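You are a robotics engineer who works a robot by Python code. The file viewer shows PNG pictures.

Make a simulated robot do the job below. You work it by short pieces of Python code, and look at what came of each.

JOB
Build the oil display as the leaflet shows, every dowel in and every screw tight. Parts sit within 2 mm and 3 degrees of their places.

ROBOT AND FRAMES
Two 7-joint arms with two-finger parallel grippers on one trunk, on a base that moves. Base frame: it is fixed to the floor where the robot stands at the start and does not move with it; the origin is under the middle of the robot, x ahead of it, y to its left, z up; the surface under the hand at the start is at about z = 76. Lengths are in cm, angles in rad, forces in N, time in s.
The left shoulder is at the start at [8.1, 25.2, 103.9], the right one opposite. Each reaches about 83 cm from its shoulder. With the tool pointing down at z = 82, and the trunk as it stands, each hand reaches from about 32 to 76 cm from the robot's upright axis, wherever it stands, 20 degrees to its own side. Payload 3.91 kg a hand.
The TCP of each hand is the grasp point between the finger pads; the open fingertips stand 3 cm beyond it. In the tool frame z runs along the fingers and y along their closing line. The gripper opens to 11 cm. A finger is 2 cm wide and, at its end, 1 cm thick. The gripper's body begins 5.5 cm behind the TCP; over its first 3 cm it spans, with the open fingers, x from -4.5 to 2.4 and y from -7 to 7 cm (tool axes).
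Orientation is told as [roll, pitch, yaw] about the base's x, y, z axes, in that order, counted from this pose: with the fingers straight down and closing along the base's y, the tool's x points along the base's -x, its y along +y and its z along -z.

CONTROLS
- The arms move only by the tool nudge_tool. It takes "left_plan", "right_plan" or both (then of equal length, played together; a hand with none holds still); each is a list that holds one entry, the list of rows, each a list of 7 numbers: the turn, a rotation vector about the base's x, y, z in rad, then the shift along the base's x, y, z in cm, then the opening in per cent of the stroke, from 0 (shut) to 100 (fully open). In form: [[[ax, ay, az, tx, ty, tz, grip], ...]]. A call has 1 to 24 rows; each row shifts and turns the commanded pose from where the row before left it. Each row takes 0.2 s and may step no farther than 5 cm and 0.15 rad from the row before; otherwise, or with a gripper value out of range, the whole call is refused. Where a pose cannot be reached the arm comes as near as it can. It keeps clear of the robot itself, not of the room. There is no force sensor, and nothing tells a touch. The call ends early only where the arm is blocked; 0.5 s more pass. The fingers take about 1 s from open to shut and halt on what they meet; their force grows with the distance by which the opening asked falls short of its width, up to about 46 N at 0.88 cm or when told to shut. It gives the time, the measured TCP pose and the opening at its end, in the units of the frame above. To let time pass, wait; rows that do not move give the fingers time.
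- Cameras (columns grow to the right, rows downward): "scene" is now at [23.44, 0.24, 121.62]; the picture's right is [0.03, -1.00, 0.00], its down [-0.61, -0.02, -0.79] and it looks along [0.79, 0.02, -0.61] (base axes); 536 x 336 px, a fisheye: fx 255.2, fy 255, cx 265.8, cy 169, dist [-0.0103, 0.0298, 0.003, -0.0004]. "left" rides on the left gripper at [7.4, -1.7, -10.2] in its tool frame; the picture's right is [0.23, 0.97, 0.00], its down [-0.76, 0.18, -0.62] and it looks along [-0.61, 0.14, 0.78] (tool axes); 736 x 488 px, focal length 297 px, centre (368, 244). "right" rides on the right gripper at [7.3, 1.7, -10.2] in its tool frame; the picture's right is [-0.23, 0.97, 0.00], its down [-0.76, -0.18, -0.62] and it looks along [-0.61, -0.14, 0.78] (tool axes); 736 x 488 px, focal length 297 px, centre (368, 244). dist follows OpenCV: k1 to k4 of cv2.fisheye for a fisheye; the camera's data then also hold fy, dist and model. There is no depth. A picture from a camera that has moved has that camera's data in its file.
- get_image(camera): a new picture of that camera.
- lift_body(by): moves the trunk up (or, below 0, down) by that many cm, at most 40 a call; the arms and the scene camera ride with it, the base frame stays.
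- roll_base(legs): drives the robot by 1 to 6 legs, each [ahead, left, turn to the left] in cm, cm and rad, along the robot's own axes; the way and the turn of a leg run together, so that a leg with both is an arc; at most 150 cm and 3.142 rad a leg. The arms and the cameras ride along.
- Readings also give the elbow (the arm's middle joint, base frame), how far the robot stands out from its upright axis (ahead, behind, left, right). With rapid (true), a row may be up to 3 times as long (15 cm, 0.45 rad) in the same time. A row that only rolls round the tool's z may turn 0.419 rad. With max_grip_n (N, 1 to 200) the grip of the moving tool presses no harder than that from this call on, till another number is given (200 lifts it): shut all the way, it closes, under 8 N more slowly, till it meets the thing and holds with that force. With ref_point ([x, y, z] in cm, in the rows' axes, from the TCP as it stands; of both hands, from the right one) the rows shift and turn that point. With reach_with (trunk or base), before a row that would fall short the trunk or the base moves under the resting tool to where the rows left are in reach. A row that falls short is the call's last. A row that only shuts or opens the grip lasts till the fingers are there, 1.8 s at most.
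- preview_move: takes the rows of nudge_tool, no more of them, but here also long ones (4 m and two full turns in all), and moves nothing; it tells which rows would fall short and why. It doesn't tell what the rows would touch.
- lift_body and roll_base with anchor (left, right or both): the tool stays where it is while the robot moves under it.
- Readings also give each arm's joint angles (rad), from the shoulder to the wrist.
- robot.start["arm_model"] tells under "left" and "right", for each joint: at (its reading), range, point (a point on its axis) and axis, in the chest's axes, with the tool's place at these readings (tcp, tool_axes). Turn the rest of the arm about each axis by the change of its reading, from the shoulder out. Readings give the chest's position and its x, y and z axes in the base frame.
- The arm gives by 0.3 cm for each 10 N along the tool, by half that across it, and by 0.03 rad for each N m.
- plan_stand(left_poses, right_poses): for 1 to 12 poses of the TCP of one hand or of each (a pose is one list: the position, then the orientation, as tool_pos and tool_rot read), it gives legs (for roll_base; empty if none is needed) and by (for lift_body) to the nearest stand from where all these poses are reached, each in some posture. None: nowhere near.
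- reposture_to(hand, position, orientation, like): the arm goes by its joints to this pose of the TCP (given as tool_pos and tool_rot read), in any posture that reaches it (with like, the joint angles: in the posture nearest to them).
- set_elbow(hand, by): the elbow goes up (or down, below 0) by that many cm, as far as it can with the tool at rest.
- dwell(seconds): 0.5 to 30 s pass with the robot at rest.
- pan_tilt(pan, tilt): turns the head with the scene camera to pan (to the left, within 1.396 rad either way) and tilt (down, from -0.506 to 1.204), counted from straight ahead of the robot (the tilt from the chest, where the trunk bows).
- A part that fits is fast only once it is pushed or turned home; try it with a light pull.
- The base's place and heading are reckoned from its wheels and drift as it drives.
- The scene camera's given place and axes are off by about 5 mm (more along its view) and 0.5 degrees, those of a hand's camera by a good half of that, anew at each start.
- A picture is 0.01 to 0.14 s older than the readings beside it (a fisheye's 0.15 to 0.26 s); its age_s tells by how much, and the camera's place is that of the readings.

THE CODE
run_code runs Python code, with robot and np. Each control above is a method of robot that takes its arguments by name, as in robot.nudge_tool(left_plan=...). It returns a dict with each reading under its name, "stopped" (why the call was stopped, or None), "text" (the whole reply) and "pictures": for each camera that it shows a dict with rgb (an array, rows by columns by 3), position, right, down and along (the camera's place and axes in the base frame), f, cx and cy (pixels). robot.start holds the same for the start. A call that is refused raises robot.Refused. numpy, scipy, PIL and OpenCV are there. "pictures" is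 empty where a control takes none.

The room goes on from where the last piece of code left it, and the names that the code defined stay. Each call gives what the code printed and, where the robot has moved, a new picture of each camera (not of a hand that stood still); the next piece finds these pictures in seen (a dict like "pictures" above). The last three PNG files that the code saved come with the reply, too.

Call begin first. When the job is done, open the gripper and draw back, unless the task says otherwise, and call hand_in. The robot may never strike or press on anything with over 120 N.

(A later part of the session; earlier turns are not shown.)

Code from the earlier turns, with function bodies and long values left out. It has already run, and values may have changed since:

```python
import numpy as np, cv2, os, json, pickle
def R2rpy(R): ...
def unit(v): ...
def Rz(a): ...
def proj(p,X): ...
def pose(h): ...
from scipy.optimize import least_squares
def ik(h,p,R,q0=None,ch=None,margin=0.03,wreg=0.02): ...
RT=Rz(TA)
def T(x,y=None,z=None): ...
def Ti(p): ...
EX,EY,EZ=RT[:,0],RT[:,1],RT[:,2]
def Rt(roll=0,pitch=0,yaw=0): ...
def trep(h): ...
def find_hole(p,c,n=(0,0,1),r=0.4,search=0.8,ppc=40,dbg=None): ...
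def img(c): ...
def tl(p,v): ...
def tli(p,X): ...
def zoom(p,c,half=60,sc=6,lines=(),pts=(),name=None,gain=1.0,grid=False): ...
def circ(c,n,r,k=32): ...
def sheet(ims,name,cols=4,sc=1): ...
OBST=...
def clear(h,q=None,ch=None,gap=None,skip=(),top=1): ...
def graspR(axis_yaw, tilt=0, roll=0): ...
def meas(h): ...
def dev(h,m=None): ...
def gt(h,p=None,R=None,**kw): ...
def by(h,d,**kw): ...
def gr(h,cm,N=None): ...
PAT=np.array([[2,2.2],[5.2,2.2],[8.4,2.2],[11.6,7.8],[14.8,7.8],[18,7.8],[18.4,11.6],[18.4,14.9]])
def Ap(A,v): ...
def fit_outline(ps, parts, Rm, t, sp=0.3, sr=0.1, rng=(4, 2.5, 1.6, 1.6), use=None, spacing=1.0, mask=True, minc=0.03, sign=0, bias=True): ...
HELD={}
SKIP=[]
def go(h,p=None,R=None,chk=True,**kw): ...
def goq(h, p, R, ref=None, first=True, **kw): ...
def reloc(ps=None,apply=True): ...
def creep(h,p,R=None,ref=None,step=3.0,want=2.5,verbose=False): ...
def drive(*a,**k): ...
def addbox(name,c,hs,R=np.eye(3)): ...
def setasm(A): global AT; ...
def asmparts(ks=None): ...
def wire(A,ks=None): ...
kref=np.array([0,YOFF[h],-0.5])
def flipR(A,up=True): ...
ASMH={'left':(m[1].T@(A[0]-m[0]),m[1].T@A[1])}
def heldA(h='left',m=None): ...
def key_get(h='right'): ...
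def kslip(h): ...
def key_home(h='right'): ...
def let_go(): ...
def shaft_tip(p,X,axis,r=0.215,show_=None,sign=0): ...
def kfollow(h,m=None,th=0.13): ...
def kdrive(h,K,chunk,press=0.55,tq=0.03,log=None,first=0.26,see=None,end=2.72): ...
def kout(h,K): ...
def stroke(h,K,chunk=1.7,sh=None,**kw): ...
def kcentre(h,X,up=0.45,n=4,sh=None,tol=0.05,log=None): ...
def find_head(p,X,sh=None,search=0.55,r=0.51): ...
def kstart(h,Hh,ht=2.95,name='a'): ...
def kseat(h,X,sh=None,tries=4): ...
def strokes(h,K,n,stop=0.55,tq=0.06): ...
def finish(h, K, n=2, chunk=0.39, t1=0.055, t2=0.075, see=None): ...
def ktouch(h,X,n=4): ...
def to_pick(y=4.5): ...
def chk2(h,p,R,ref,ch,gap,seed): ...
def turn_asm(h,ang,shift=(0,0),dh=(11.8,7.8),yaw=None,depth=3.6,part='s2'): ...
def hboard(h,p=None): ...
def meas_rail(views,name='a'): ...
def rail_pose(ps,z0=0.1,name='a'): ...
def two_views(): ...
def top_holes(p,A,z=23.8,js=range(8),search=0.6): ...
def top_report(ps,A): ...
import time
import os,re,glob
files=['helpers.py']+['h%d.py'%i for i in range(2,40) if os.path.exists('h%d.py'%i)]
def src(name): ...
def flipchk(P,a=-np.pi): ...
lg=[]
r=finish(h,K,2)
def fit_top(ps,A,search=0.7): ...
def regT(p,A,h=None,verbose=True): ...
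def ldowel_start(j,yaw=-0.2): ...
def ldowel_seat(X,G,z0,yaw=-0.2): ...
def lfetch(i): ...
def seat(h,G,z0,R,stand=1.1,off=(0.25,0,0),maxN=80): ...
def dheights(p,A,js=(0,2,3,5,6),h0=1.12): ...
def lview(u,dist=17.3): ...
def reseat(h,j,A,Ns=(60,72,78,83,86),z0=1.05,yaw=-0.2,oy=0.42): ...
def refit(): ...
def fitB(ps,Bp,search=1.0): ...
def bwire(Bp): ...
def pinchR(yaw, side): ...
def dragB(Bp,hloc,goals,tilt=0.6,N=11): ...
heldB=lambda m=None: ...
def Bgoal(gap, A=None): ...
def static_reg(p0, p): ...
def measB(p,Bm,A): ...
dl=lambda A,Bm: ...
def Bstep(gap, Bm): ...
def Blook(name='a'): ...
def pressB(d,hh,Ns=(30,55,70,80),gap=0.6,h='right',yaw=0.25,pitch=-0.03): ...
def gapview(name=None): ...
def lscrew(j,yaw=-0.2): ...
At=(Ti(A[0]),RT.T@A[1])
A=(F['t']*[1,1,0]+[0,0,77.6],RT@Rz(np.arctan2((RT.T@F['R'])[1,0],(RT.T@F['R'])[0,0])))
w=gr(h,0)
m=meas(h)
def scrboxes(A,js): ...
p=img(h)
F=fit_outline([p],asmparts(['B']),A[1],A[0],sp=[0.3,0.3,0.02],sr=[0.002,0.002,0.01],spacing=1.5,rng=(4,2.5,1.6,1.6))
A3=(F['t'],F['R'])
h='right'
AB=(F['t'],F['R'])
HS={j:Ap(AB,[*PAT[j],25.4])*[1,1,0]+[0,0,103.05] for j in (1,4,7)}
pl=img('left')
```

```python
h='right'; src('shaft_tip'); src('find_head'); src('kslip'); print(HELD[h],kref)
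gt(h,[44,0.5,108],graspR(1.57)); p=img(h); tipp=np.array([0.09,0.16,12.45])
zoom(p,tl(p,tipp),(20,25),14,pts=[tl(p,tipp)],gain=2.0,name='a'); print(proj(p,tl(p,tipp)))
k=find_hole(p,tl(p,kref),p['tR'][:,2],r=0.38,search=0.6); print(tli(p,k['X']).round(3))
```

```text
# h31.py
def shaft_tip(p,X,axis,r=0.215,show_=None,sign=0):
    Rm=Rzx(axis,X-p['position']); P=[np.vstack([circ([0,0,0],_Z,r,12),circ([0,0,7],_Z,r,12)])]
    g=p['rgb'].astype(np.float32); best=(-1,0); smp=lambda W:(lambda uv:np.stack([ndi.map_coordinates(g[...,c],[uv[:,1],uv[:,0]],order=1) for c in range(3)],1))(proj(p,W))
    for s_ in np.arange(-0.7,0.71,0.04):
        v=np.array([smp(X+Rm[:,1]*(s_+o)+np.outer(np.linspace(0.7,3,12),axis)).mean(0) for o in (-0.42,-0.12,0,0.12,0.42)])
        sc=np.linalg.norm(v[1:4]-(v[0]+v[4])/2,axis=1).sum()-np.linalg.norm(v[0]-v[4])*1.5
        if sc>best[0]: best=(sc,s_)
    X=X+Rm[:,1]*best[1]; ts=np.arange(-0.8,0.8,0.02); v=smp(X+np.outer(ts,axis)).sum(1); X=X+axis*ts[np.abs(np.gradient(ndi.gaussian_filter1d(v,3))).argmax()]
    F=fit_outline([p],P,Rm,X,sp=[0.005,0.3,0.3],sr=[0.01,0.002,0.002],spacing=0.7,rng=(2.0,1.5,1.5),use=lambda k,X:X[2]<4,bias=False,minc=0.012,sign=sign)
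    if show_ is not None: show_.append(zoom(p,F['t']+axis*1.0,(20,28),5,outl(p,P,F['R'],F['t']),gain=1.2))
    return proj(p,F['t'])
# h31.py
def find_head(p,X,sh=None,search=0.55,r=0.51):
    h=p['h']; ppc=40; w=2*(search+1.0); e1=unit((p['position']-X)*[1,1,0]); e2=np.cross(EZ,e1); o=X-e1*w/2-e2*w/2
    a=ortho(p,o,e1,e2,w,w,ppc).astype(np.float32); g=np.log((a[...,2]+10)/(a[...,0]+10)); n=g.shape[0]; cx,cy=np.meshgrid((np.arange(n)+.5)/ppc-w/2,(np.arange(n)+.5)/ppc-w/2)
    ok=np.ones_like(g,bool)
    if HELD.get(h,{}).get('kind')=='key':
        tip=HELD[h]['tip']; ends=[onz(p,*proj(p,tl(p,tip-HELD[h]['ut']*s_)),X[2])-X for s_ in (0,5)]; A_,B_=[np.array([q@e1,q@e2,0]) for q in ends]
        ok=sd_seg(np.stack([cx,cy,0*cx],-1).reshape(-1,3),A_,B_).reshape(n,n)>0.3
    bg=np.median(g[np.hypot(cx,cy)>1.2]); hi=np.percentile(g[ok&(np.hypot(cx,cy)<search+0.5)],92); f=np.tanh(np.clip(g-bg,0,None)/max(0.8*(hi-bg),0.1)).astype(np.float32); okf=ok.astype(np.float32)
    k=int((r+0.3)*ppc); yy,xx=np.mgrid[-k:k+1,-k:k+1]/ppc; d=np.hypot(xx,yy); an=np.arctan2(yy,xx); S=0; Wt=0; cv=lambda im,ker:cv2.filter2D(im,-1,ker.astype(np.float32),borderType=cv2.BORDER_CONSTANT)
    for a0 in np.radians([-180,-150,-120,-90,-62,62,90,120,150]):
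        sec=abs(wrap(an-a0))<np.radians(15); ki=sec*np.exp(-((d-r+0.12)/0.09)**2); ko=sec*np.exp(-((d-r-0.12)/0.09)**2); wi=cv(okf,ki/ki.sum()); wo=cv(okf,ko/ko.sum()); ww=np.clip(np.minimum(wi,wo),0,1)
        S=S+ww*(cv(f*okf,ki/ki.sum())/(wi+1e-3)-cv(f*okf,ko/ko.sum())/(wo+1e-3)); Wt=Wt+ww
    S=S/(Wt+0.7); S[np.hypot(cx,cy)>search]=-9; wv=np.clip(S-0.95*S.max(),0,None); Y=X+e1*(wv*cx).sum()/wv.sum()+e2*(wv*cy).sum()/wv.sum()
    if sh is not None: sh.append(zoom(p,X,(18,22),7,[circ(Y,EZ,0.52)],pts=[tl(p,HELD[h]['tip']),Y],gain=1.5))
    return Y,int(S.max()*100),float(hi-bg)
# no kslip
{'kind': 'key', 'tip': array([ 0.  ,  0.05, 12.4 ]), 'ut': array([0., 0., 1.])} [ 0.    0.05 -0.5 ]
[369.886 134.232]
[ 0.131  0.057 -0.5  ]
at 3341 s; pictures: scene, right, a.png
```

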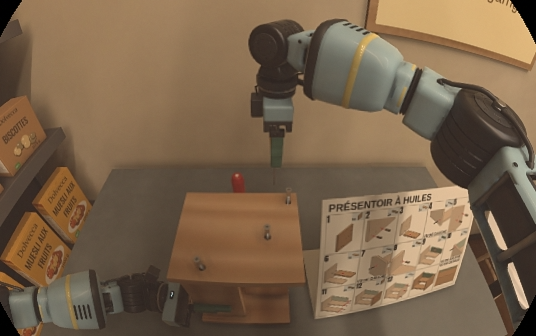

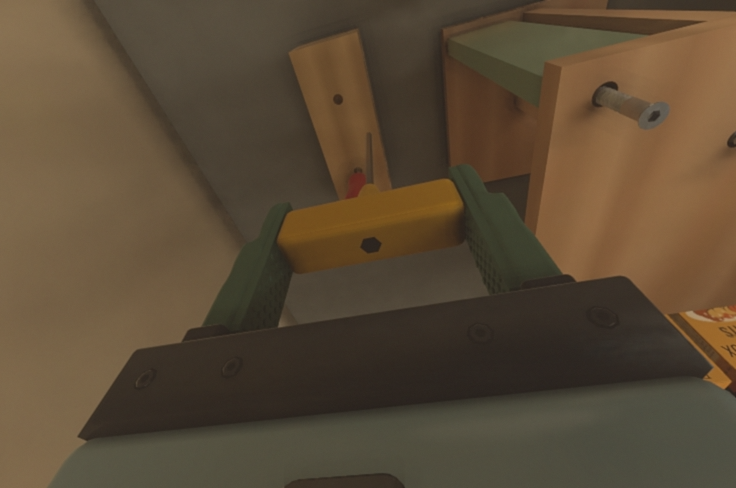

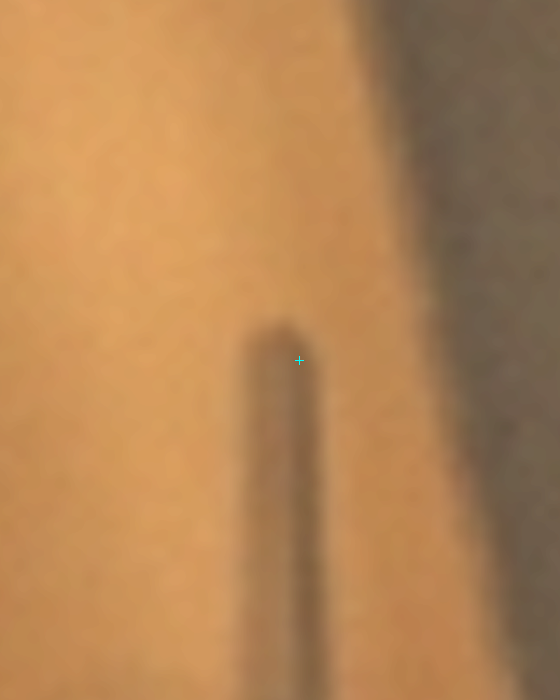

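```python
h='right'; tp=np.array([0.11,0.06,12.45]); tc=np.array([0.131,0.057,-0.5]); HELD[h].update(tip=tp,top=tc,ut=unit(tp-tc))
K7=kstart(h,HS[7],ht=3.15); lg=[]; r=kdrive(h,K7,1.2,log=lg); print(r,lg); trep(h); print(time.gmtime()[3:5])
```

```text
['0.39(62)', '0.05(57)', '0.05(56)', '0.03(57)'] [0.06, 0.03, 0.02, -0.22, -0.24, -0.28, -0.2, -0.24] bottom -0.26 socket-tip [-0.01 -0.01  0.  ] 51
False ['3.14/0.004/0.08', '3.07/0.008/0.05', '3.05/0.011/0.12', '2.90/0.014/0.13', '2.92/0.009/0.08']
Traceback (most recent call last):
  File "code308", line 2, in <module>
    K7=kstart(h,HS[7],ht=3.15); lg=[]; r=kdrive(h,K7,1.2,log=lg); print(r,lg); trep(h); print(time.gmtime()[3:5])
                                                                               ~~~~^^^
TypeError: 'numpy.ndarray' object is not callable
at 3365 s; pictures: scene, right, a.png
```

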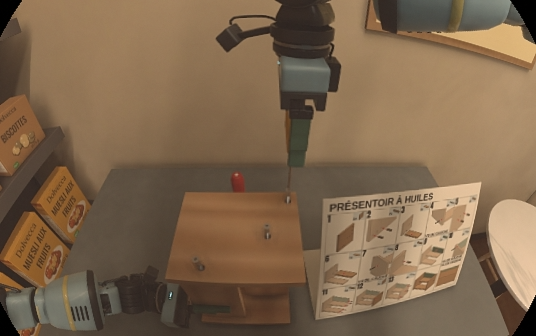

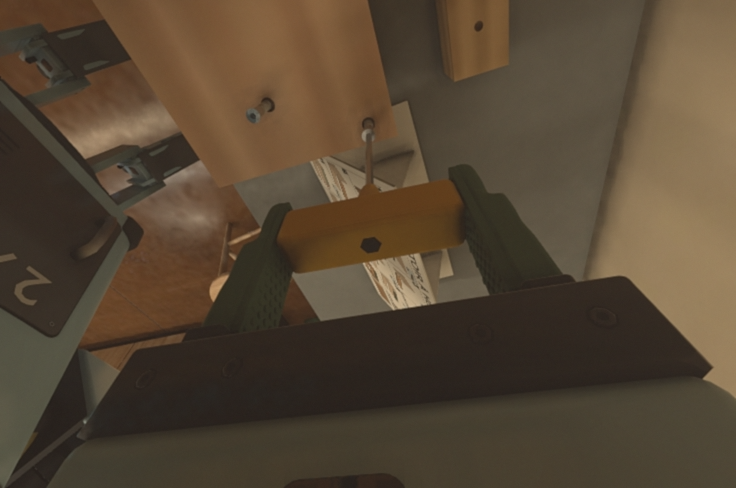

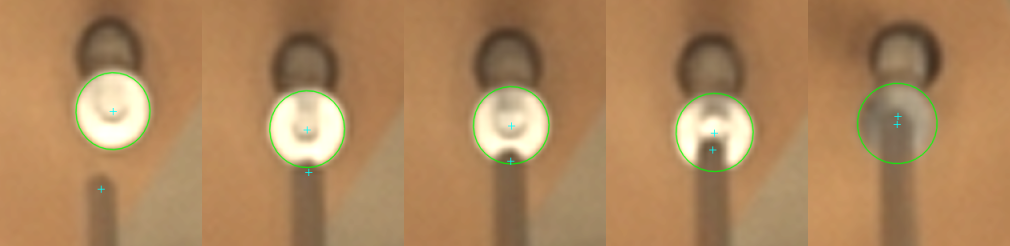

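```python
names=set()
for fn in files:
    s=open(fn).read(); names|=set(re.findall(r'^def (\w+)\(',s,re.M))|set(re.findall(r'^(\w+)=lambda',s,re.M))
bad=[n for n in names if not callable(globals().get(n))]; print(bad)
for n in bad: src(n)
src('trep')
```

```text
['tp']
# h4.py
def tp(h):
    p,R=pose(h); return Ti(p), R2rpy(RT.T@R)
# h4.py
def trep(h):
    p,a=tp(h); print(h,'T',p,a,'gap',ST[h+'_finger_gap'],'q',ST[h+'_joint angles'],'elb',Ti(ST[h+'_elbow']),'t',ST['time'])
at 3365 s; pictures: none, as the robot has not moved
```

```python
def tp(h):
    p,R=pose(h); return Ti(p), R2rpy(RT.T@R)
h='right'; trep(h); strokes(h,K7,4,stop=0.3); print(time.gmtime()[3:5])
```

```text
right T [ 32.661  -1.311 118.14 ] [ 0.    -0.001 -1.625] gap 7.53 q [2.698, 0.215, -2.019, 1.527, 2.32, -1.414, 2.683] elb [ 15.689 -26.902 139.84 ] t 3365.2
['0.10(55)', '0.02(54)', 'z-0.28', 'o0.00,-0.01'] 2.91/0.012/0.09 2.78/0.010/0.24 2.77/0.015/0.09 2.61/0.016/0.14 turns 1.6 125s
['0.27(56)', '0.05(54)', 'z-0.22', 'o-0.01,-0.02'] 2.65/0.009/0.08 2.60/0.010/0.17 2.54/0.009/0.08 2.37/0.016/0.13 2.38/0.010/0.03 turns 2.4 124s
['0.09(54)', '0.05(54)', 'z-0.25', 'o0.01,0.01'] 2.35/0.013/0.13 2.26/0.016/0.14 2.27/0.018/0.13 2.15/0.015/0.07 turns 3.2 132s
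['0.19(54)', '0.06(53)', 'z-0.22', 'o-0.01,0.03'] 2.13/0.017/0.13 2.01/0.020/0.20 2.04/0.017/0.04 1.74/0.025/0.08 1.85/0.019/0.10 turns 4.1 127s
left [array([ 0.097,  0.119, -0.067]), array([-0.01 , -0.   , -0.002])] gaps 1.56 7.54 tip [ 0.11  0.06 12.45] [-0.03 -0.01  0.  ]
(5, 0)
at 3442 s; pictures: scene, right, a.png
```

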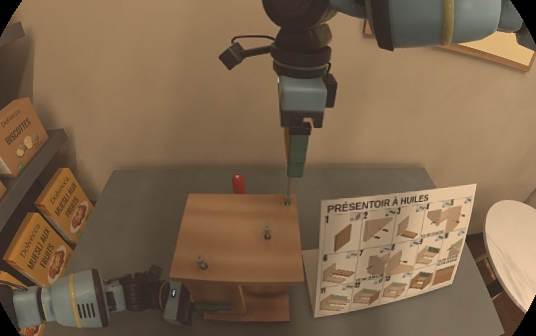

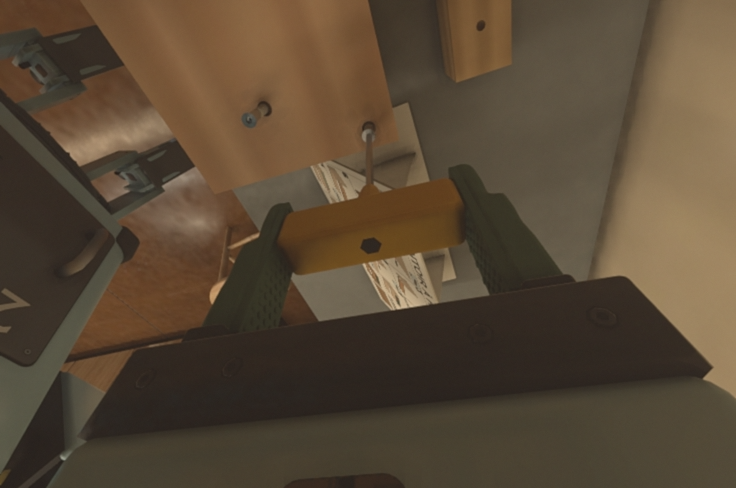

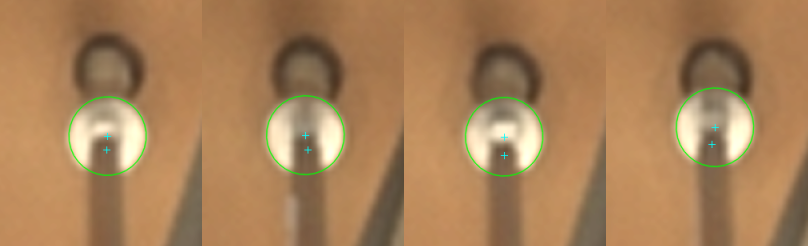

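```python
h='right'; strokes(h,K7,3,stop=0.3); print(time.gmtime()[3:5])
```

```text
['0.17(52)', '0.04(53)', 'z-0.22', 'o-0.00,-0.01'] 1.92/0.019/0.06 1.78/0.023/0.10 1.62/0.022/0.15 1.63/0.023/0.21 turns 4.9 123s
['0.12(52)', '0.02(53)', 'z-0.24', 'o0.00,-0.00'] 1.68/0.026/0.11 1.50/0.020/0.06 1.58/0.024/0.01 1.41/0.024/0.09 1.43/0.027/0.07 turns 5.8 105s
['0.20(52)', '0.15(51)', '0.06(54)', 'z-0.31', 'o-0.01,-0.01'] 1.37/0.032/0.14 1.29/0.028/0.20 1.21/0.027/0.07 1.05/0.022/0.03 1.05/0.019/0.07 turns 6.6 152s
left [array([ 0.05 ,  0.163, -0.053]), array([-0.001, -0.   , -0.008])] gaps 1.56 7.54 tip [ 0.1   0.06 12.45] [-0.08 -0.01  0.  ]
(5, 6)
at 3501 s; pictures: scene, right, left, a.png
```

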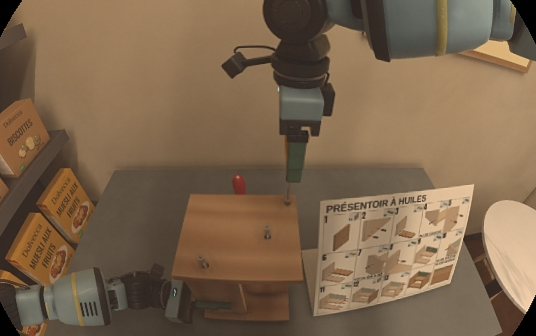

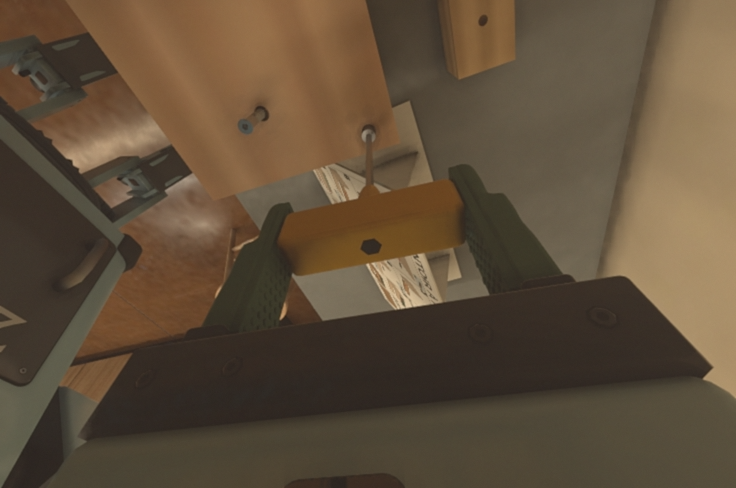

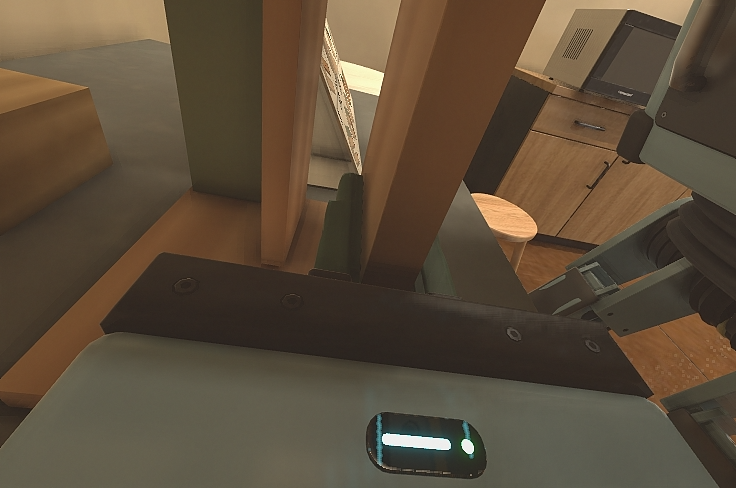

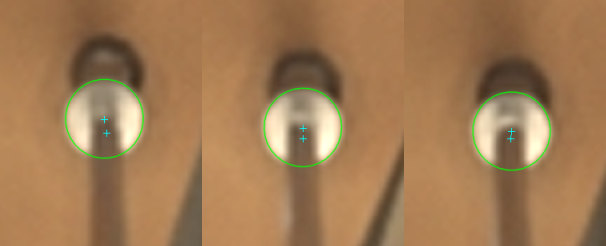

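```python
h='right'
for i in range(3): strokes(h,K7,1,stop=0.3)
print(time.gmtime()[3:5])
```

```text
['0.21(50)', '0.13(51)', '0.02(50)', 'z-0.26', 'o-0.02,-0.02'] 1.12/0.030/0.20 1.03/0.027/0.14 0.92/0.034/0.04 0.80/0.028/0.09 turns 7.5 148s
left [array([ 0.193,  0.13 , -0.092]), array([-0.007,  0.001, -0.009])] gaps 1.56 7.54 tip [ 0.09  0.05 12.45] [-0.09 -0.02  0.  ]
['0.20(50)', '0.06(51)', 'z-0.28', 'o-0.01,0.00'] 0.81/0.036/0.02 0.80/0.033/0.10 0.67/0.034/0.10 0.66/0.040/0.14 0.56/0.033/0.07 turns 8.3 115s
left [array([ 0.217,  0.141, -0.027]), array([-0.007,  0.   , -0.007])] gaps 1.56 7.53 tip [ 0.09  0.05 12.45] [-0.09 -0.02 -0.  ]
['0.07(51)', '0.20(51)', '0.07(52)', '0.08(51)', 'z-0.21', 'o0.00,0.02'] 0.61/0.033/0.06 0.56/0.033/0.22 0.44/0.030/0.02 0.38/0.032/0.15 turns 9.1 126s
left [array([0.099, 0.204, 0.038]), array([-0.007,  0.   , -0.015])] gaps 1.56 7.53 tip [ 0.09  0.05 12.45] [-0.08 -0.02 -0.  ]
(5, 13)
at 3559 s; pictures: scene, right, left, a.png
```

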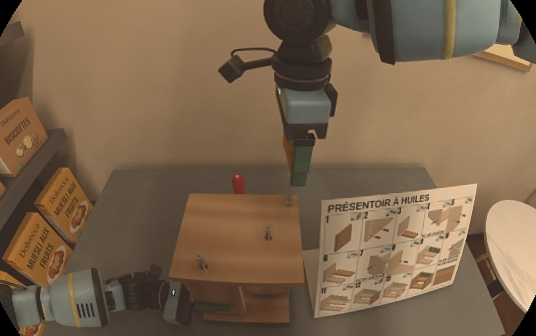

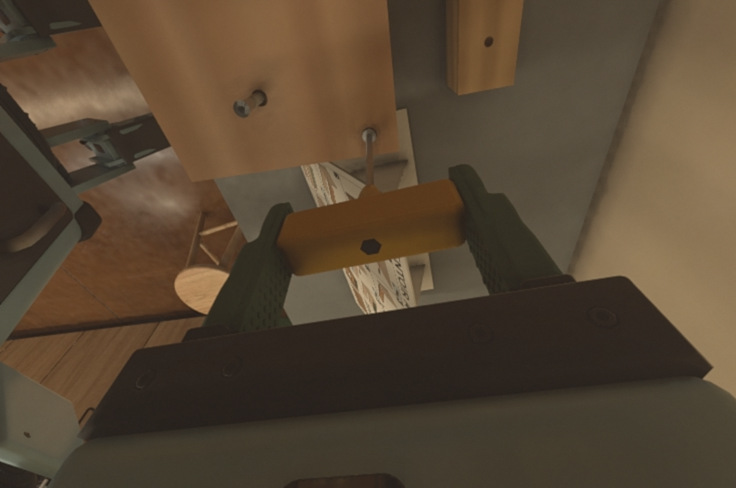

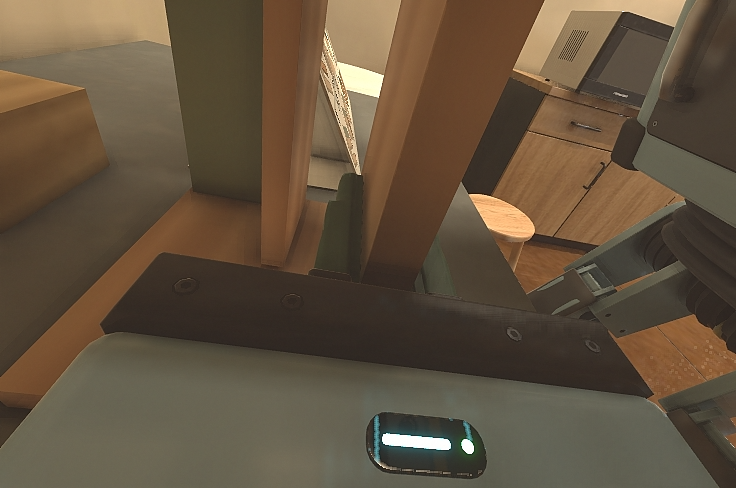

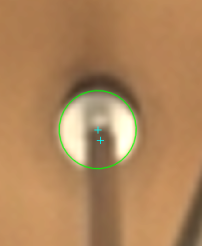

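```python
h='right'; r=finish(h,K7,2); print(r,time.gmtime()[3:5])
```

```text
['0.40(52)', '0.13(52)', '0.12(50)', '0.09(51)', 'z-0.22', 'o0.01,0.01'] 0.36/0.038/0.13 0.31/0.039/0.11 0.30/0.041/0.07 0.25/0.040/0.22 0.20/0.035/0.03 0.21/0.037/0.10 0.24/0.041/0.02 0.22/0.042/0.04 0.10/0.039/0.06 0.11/0.040/0.05 0.11/0.041/0.04 0.10/0.041/0.06 0.12/0.040/0.12 0.03/0.040/0.02 0.08/0.042/0.05 turns 10.0 left [-0.006  0.001 -0.009]
  resync (array([ 0.027, -0.166, -0.285]), array([-0.001,  0.001, -0.   ]))
['0.10(54)', '0.08(52)', '0.09(55)', '0.01(53)', 'z-0.15', 'o0.01,-0.01'] 0.06/0.038/0.14 0.00/0.041/0.05 0.02/0.040/0.07 -0.02/0.038/0.08 0.02/0.044/0.15 -0.10/0.044/0.15 -0.04/0.039/0.10 -0.04/0.040/0.17 -0.06/0.041/0.08 -0.09/0.084/0.14 | turns 10.6 left [ 0.002 -0.001 -0.018]
True (5, 19)
at 3608 s; pictures: scene, right, left
```

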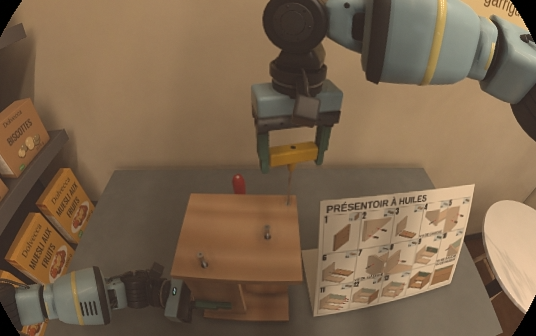

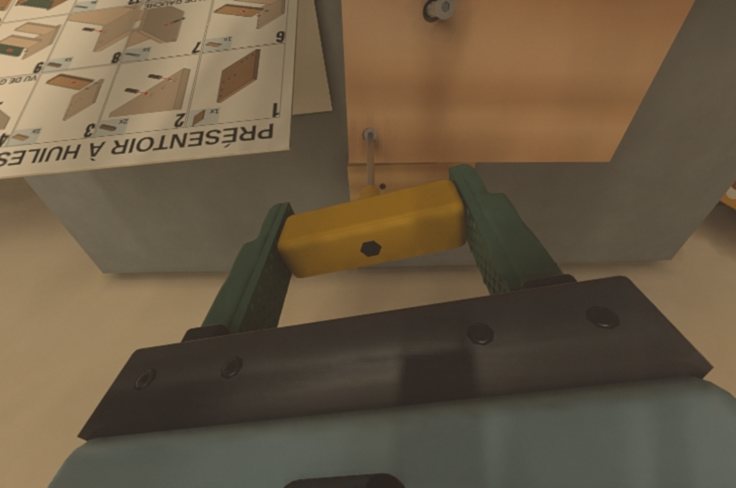

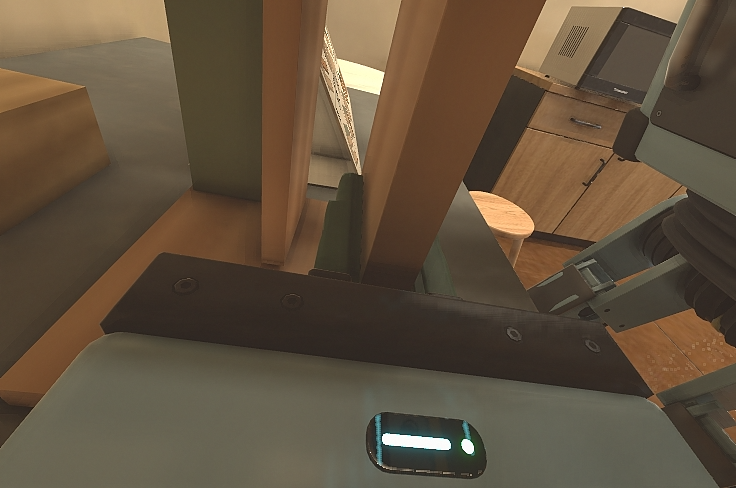

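```python
h='right'; kout(h,K7); by(h,[0,0,4]); OBST.pop('scr7'); p=img(h); print(kslip(h))
a1=zoom(p,K7['head'],(25,25),11,gain=1.6)
tip=HELD[h]['tip']; a2=zoom(p,tl(p,tip),(25,25),11,pts=[tl(p,tip)],gain=1.8); sheet([a1,a2],'a')
F=fit_outline([p],[KEYH] if 'KEYH' in globals() else [],p['tR'],p['tp']) if False else None
src('key_look')
```

```text
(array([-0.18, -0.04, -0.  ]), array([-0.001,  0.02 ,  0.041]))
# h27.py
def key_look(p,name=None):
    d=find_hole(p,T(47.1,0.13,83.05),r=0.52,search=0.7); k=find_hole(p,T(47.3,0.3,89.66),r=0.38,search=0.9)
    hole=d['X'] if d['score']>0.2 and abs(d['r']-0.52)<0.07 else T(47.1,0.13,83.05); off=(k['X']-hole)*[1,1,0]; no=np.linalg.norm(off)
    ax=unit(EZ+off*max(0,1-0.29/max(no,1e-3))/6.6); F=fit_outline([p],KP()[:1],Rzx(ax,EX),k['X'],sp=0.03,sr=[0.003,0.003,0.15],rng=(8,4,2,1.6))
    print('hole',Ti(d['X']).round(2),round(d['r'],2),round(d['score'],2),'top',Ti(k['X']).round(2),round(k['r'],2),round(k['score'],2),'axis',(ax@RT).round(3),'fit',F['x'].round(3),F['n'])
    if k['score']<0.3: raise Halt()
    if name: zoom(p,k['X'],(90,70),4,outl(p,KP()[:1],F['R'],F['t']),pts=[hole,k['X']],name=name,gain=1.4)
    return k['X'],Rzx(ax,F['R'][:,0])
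at 3611 s; pictures: scene, right, left, a.png
```

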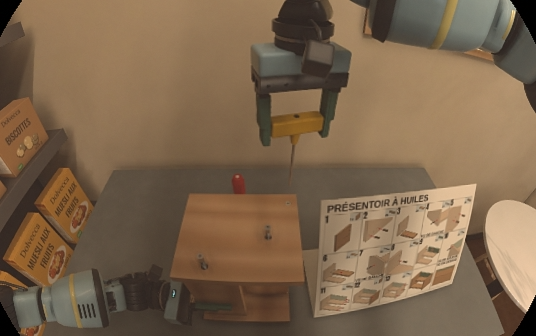

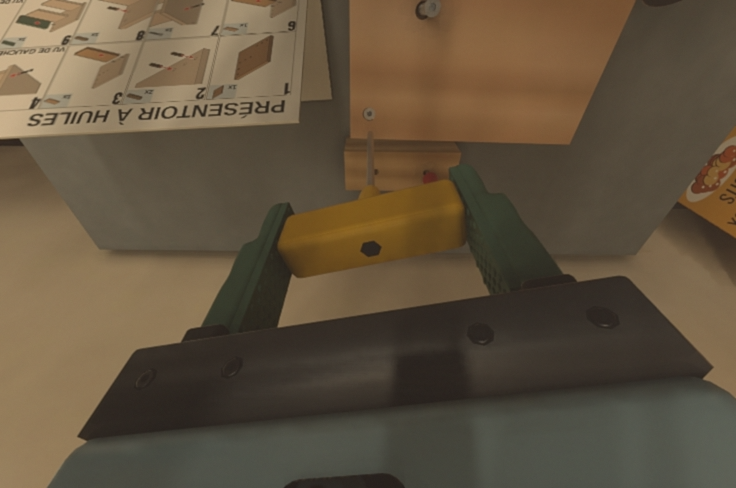

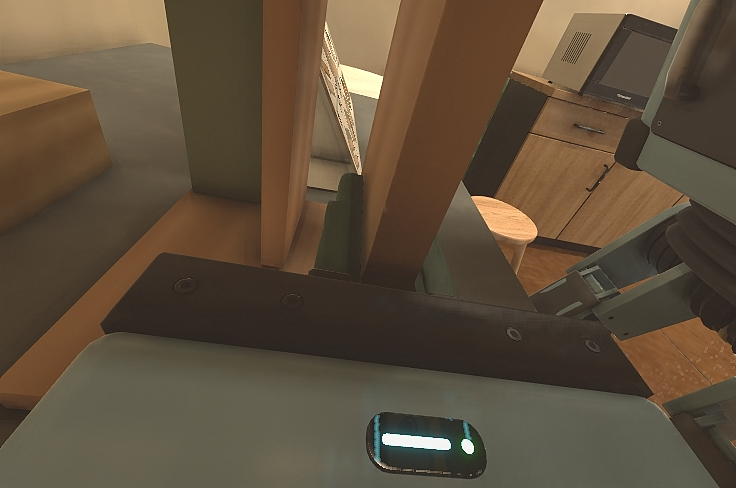

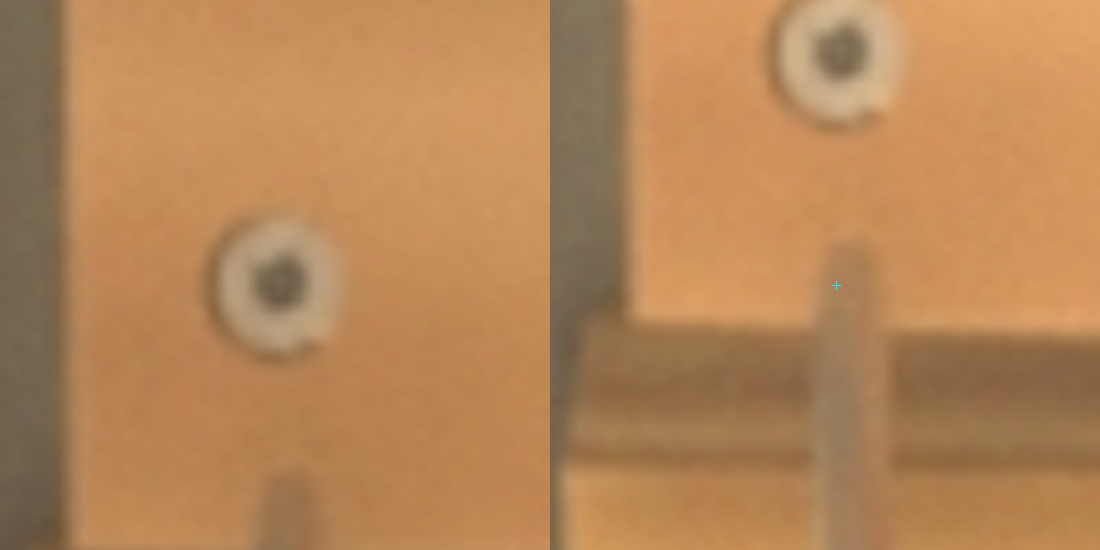

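```python
h='right'; src('key_back'); tt=np.array([0.18,0.15,12.45]); tc=HELD[h]['top']+[-0.18,-0.04,0]; HELD[h].update(tip=tt,top=tc,ut=unit(tt-tc))
key_home(); trep(h)
creep(h,T(47.3,0.3,96.5),graspR(1.57)); key_get(h)
gt(h,[44,0.5,108],graspR(1.57)); p=img(h); tipp=np.array([0.11,0.06,12.45])
zoom(p,tl(p,tipp),(20,25),14,pts=[tl(p,tipp)],gain=2.0,name='b'); k=find_hole(p,tl(p,kref),p['tR'][:,2],r=0.38,search=0.6); print(tli(p,k['X']).round(3))
```

```text
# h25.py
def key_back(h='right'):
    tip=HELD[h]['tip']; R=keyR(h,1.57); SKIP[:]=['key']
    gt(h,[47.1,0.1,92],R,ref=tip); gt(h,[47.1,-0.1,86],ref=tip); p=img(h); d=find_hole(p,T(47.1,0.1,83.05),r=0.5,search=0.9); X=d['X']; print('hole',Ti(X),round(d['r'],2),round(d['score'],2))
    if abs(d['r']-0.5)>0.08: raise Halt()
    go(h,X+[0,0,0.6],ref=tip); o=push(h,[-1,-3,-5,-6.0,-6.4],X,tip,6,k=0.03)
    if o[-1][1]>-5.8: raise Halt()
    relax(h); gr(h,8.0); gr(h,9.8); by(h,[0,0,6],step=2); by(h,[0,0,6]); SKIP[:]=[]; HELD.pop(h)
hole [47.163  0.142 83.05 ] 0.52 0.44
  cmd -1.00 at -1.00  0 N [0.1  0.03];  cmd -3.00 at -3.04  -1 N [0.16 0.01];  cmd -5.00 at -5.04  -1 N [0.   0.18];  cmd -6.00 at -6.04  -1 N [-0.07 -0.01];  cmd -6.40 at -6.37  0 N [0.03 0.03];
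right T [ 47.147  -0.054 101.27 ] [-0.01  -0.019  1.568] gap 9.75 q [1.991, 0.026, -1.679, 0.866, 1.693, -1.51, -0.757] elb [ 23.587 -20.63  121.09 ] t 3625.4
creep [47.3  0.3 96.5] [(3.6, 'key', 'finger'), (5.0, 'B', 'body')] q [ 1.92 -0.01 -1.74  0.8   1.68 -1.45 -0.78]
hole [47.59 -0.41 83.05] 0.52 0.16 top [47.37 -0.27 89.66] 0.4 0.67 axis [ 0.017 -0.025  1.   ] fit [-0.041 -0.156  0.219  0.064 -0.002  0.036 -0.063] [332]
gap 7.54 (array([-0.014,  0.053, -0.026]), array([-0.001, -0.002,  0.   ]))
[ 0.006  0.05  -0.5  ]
at 3634 s; pictures: scene, right, left, a.png, b.png
```

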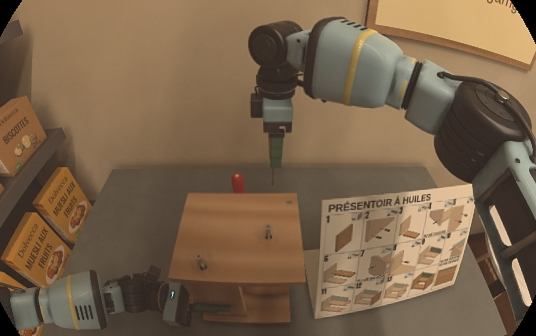

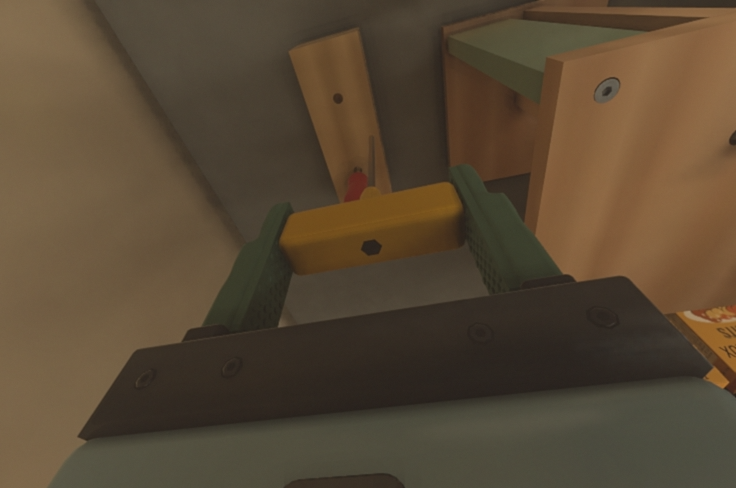

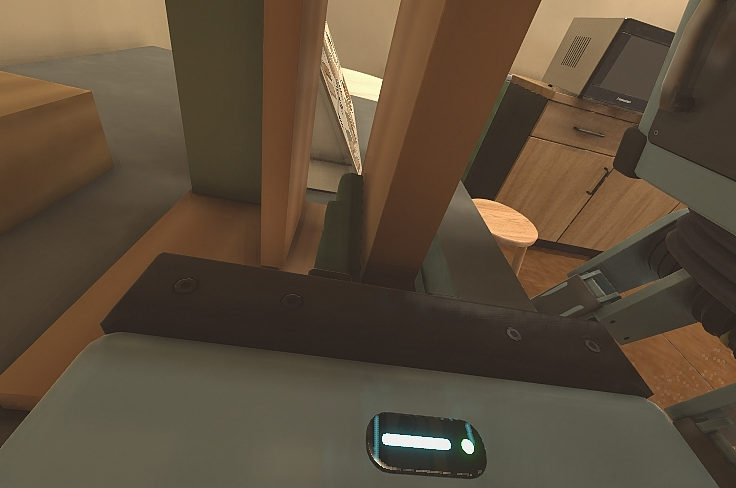

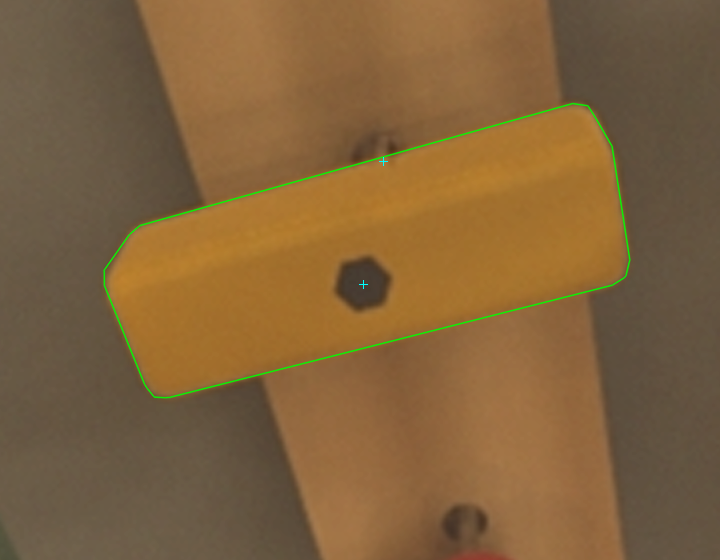

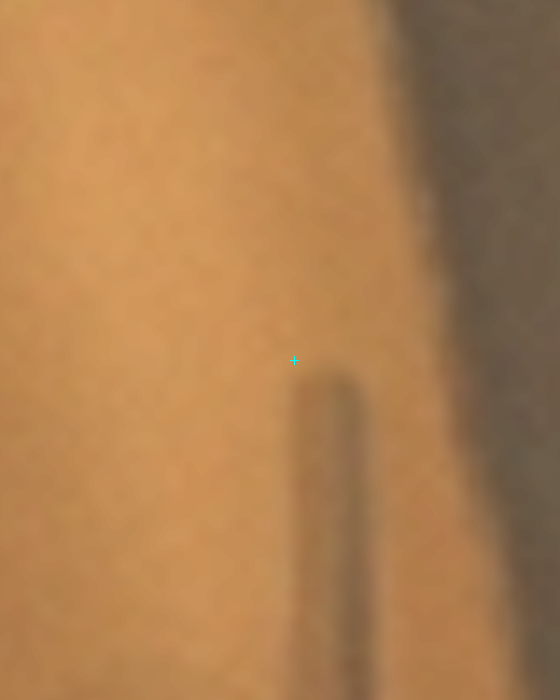

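```python
h='right'; src('kturn'); src('keyR'); src('kfollow')
uv0=proj(p,tl(p,tipp)); uv=uv0+np.array([35,45])/14
f_=least_squares(lambda x:proj(p,tl(p,[x[0],x[1],12.45]))-uv,[0,0]); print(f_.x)
sh=[]; uv2=shaft_tip(p,tl(p,[*f_.x,12.45]),-p['tR'][:,2],show_=sh); f2=least_squares(lambda x:proj(p,tl(p,[x[0],x[1],12.45]))-uv2,[0,0]); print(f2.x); sheet(sh,'a')
```

```text
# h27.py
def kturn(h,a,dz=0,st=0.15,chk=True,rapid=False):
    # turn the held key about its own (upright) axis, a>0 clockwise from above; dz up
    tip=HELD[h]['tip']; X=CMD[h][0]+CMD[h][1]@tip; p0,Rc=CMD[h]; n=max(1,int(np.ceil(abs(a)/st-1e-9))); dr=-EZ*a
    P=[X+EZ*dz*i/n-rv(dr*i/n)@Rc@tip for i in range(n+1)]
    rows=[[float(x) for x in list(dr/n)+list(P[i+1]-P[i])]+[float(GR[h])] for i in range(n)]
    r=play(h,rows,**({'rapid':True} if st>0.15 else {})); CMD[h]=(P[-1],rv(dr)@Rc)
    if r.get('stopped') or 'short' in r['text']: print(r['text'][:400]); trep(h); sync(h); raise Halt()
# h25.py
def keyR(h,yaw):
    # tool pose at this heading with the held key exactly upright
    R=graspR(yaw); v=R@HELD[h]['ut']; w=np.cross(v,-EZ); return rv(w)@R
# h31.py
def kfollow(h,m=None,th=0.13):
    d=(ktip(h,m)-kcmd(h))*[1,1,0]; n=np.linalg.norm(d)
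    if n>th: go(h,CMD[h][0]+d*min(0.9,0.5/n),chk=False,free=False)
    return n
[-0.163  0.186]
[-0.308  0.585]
at 3634 s; pictures: a.png
```

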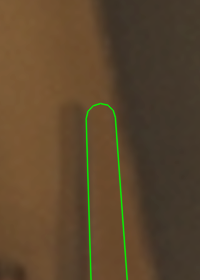

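```python
h='right'; tt=np.array([-0.163,0.186,12.45]); tc=np.array([0.006,0.05,-0.5]); HELD[h].update(tip=tt,top=tc,ut=unit(tt-tc))
print(((K7['head']-HS[7])@RT).round(2),dev('left',meas('left')))
K4=kstart(h,HS[4],ht=3.1); lg=[]; r=kdrive(h,K4,1.2,log=lg); print(r,lg); trep(h); print(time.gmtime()[3:5])
```

```text
[ 0.03 -0.07 -0.09] (array([ 0.103,  0.024, -0.095]), array([-0.02 ,  0.   , -0.001]))
['0.04(57)', '0.08(57)', '0.03(56)', '0.04(56)'] [0.09, 0.05, 0.04, -0.01, -0.21, -0.16, -0.23, -0.15] bottom -0.15 socket-tip [-0.02 -0.   -0.  ] 55
False ['3.16/0.006/0.06', '3.14/0.009/0.18', '3.10/0.006/0.11', '2.92/0.011/0.14', '2.95/0.010/0.08']
right T [ 25.546   2.292 118.13 ] [-0.009  0.01  -1.396] gap 7.54 q [2.7, 0.202, -1.915, 1.717, 2.323, -1.358, 2.667] elb [ 14.753 -26.3   141.74 ] t 3657.5
(5, 26)
at 3657 s; pictures: scene, right, a.png
```

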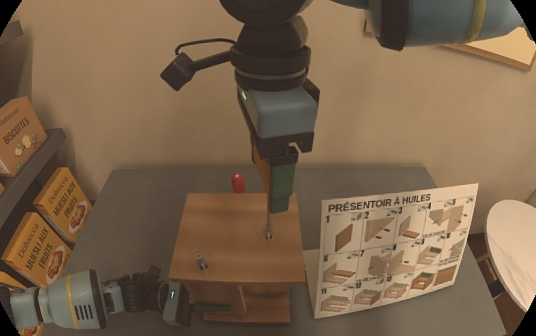

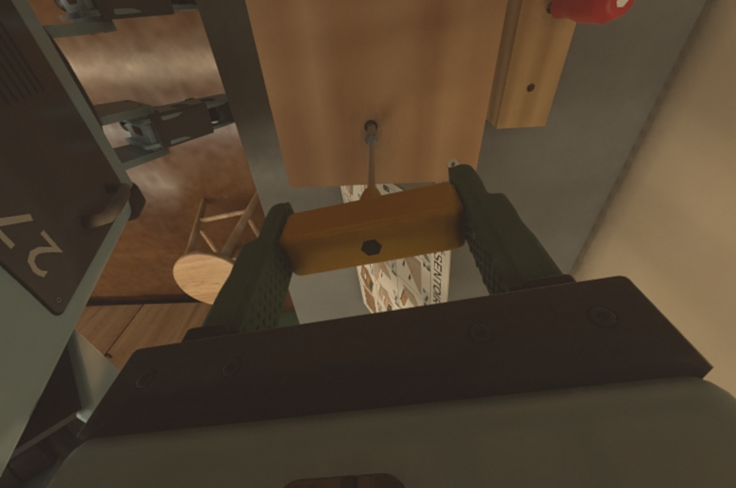

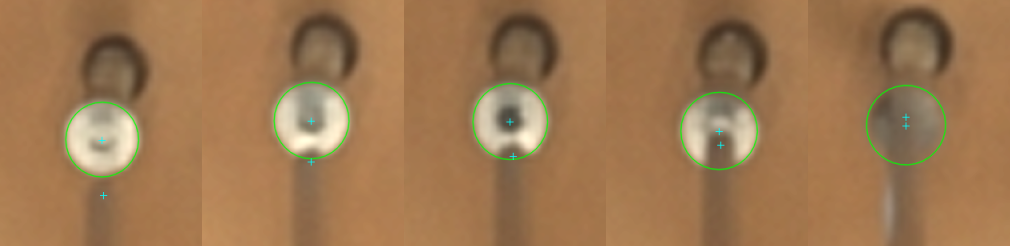

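```python
h='right'; strokes(h,K4,4,stop=0.3); print(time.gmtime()[3:5])
```

```text
['0.18(54)', '0.04(56)', 'z-0.30', 'o-0.01,-0.03'] 2.91/0.011/0.14 2.87/0.012/0.17 2.71/0.009/0.07 2.63/0.011/0.06 turns 1.6 125s
  resync (array([ 0.095, -0.084, -0.394]), array([-0.004,  0.005, -0.001]))
['0.03(54)', 'z-0.17', 'o-0.01,-0.02'] 2.73/0.009/0.09 2.60/0.013/0.07 2.50/0.014/0.17 2.39/0.011/0.10 turns 2.4 109s
['0.22(52)', '0.07(52)', '0.05(53)', 'z-0.19', 'o-0.04,-0.04'] 2.47/0.014/0.14 2.38/0.009/0.12 2.31/0.012/0.07 2.21/0.013/0.03 turns 3.2 118s
['0.18(50)', '0.06(53)', 'z-0.29', 'o-0.02,-0.02'] 2.12/0.010/0.11 2.04/0.016/0.09 1.99/0.014/0.20 1.90/0.013/0.13 turns 4.1 111s
left [array([ 0.193,  0.094, -0.117]), array([-0.006,  0.   , -0.004])] gaps 1.56 7.54 tip [-0.19  0.15 12.45] [-0.06 -0.    0.  ]
(5, 34)
at 3731 s; pictures: scene, right, a.png
```

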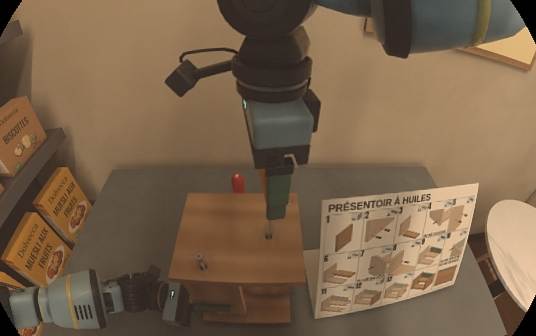

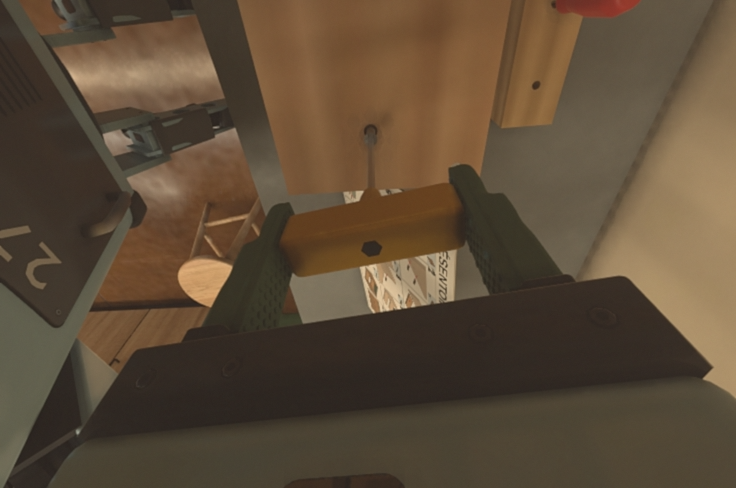

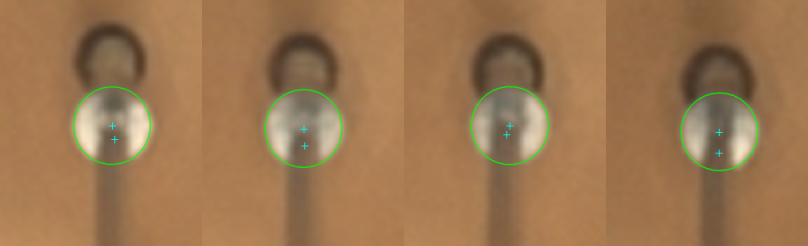

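```python
h='right'
for i in range(3): strokes(h,K4,1,stop=0.3)
print(kslip(h),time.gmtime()[3:5])
```

```text
resync (array([-0.007,  0.141, -0.296]), array([ 0.002,  0.   , -0.002]))
['0.19(48)', '0.03(51)', 'z-0.29', 'o-0.03,-0.08'] 1.87/0.018/0.04 1.80/0.016/0.05 1.72/0.018/0.07 1.65/0.020/0.05 turns 4.9 89s
left [array([ 0.176,  0.119, -0.004]), array([-0.007, -0.001, -0.004])] gaps 1.56 7.54 tip [-0.2   0.13 12.45] [-0.09 -0.   -0.  ]
['0.05(50)', '0.06(49)', 'z-0.21', 'o-0.02,-0.03'] 1.63/0.029/0.15 1.56/0.022/0.07 1.43/0.028/0.06 1.35/0.024/0.07 turns 5.8 95s
left [array([ 0.179,  0.113, -0.012]), array([-0.008, -0.001, -0.006])] gaps 1.56 7.54 tip [-0.2   0.12 12.45] [-0.1 -0.  -0. ]
['0.17(50)', '0.08(48)', '0.02(48)', 'z-0.24', 'o0.00,-0.04'] 1.41/0.030/0.07 1.34/0.024/0.07 1.21/0.025/0.08 1.20/0.030/0.11 turns 6.6 102s
left [array([ 0.188,  0.097, -0.012]), array([-0.009, -0.001, -0.008])] gaps 1.56 7.53 tip [-0.2   0.11 12.45] [-0.11 -0.01  0.  ]
(array([-0.11, -0.01,  0.  ]), array([-0.004,  0.002,  0.003])) (5, 39)
at 3784 s; pictures: scene, right, a.png
```

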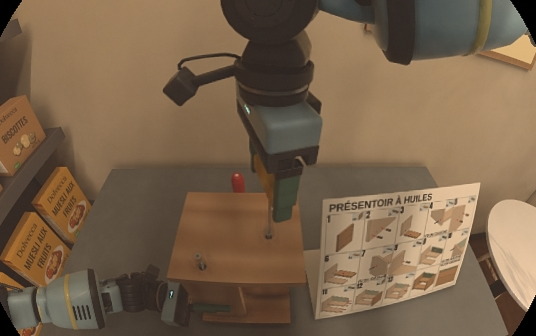

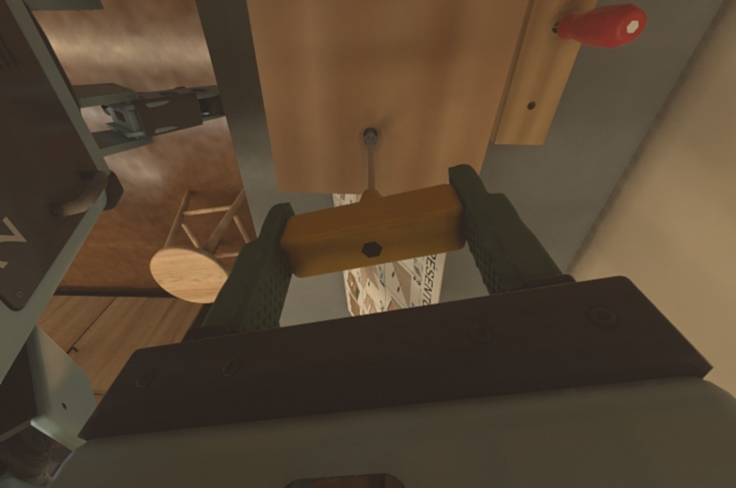

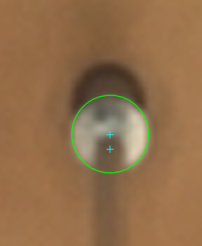

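```python
h='right'
for i in range(4): strokes(h,K4,1,stop=0.3)
print(kslip(h),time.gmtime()[3:5])
```

```text
['0.10(48)', '0.06(47)', 'z-0.30', 'o0.01,-0.04'] 1.13/0.032/0.04 1.06/0.026/0.05 0.88/0.029/0.10 0.89/0.033/0.10 turns 7.5 99s
left [array([ 0.152,  0.19 , -0.059]), array([-0.007, -0.001, -0.013])] gaps 1.56 7.53 tip [-0.2   0.09 12.45] [-0.11 -0.   -0.  ]
  resync (array([ 0.004, -0.021, -0.482]), array([-0.001, -0.002,  0.   ]))
['0.18(47)', '0.08(48)', '0.04(46)', 'z-0.17', 'o-0.01,-0.05'] 0.80/0.031/0.15 0.78/0.030/0.11 0.70/0.033/0.14 0.70/0.028/0.01 turns 8.3 119s
left [array([ 0.211,  0.195, -0.076]), array([-0.006, -0.   , -0.009])] gaps 1.56 7.54 tip [-0.2   0.08 12.45] [-0.12 -0.01 -0.  ]
['0.19(48)', '0.06(48)', 'z-0.29', 'o-0.01,-0.06'] 0.57/0.036/0.14 0.50/0.033/0.13 0.43/0.032/0.10 0.33/0.040/0.22 0.32/0.038/0.03 turns 9.1 111s
left [array([ 0.197,  0.224, -0.078]), array([-0.005, -0.   , -0.012])] gaps 1.56 7.53 tip [-0.2   0.06 12.45] [-0.13 -0.    0.  ]
['0.29(49)', '0.09(48)', '0.10(47)', '0.05(48)', 'z-0.17', 'o-0.01,-0.04'] 0.36/0.038/0.11 0.34/0.036/0.11 0.18/0.041/0.14 0.19/0.041/0.10 0.12/0.037/0.04 turns 10.0 120s
left [array([ 0.17 ,  0.203, -0.071]), array([-0.008, -0.001, -0.017])] gaps 1.56 7.54 tip [-0.21  0.05 12.45] [-0.14 -0.    0.  ]
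(array([-0.14, -0.  ,  0.  ]), array([-0.004,  0.003,  0.012])) (5, 47)
at 3860 s; pictures: scene, right, a.png
```

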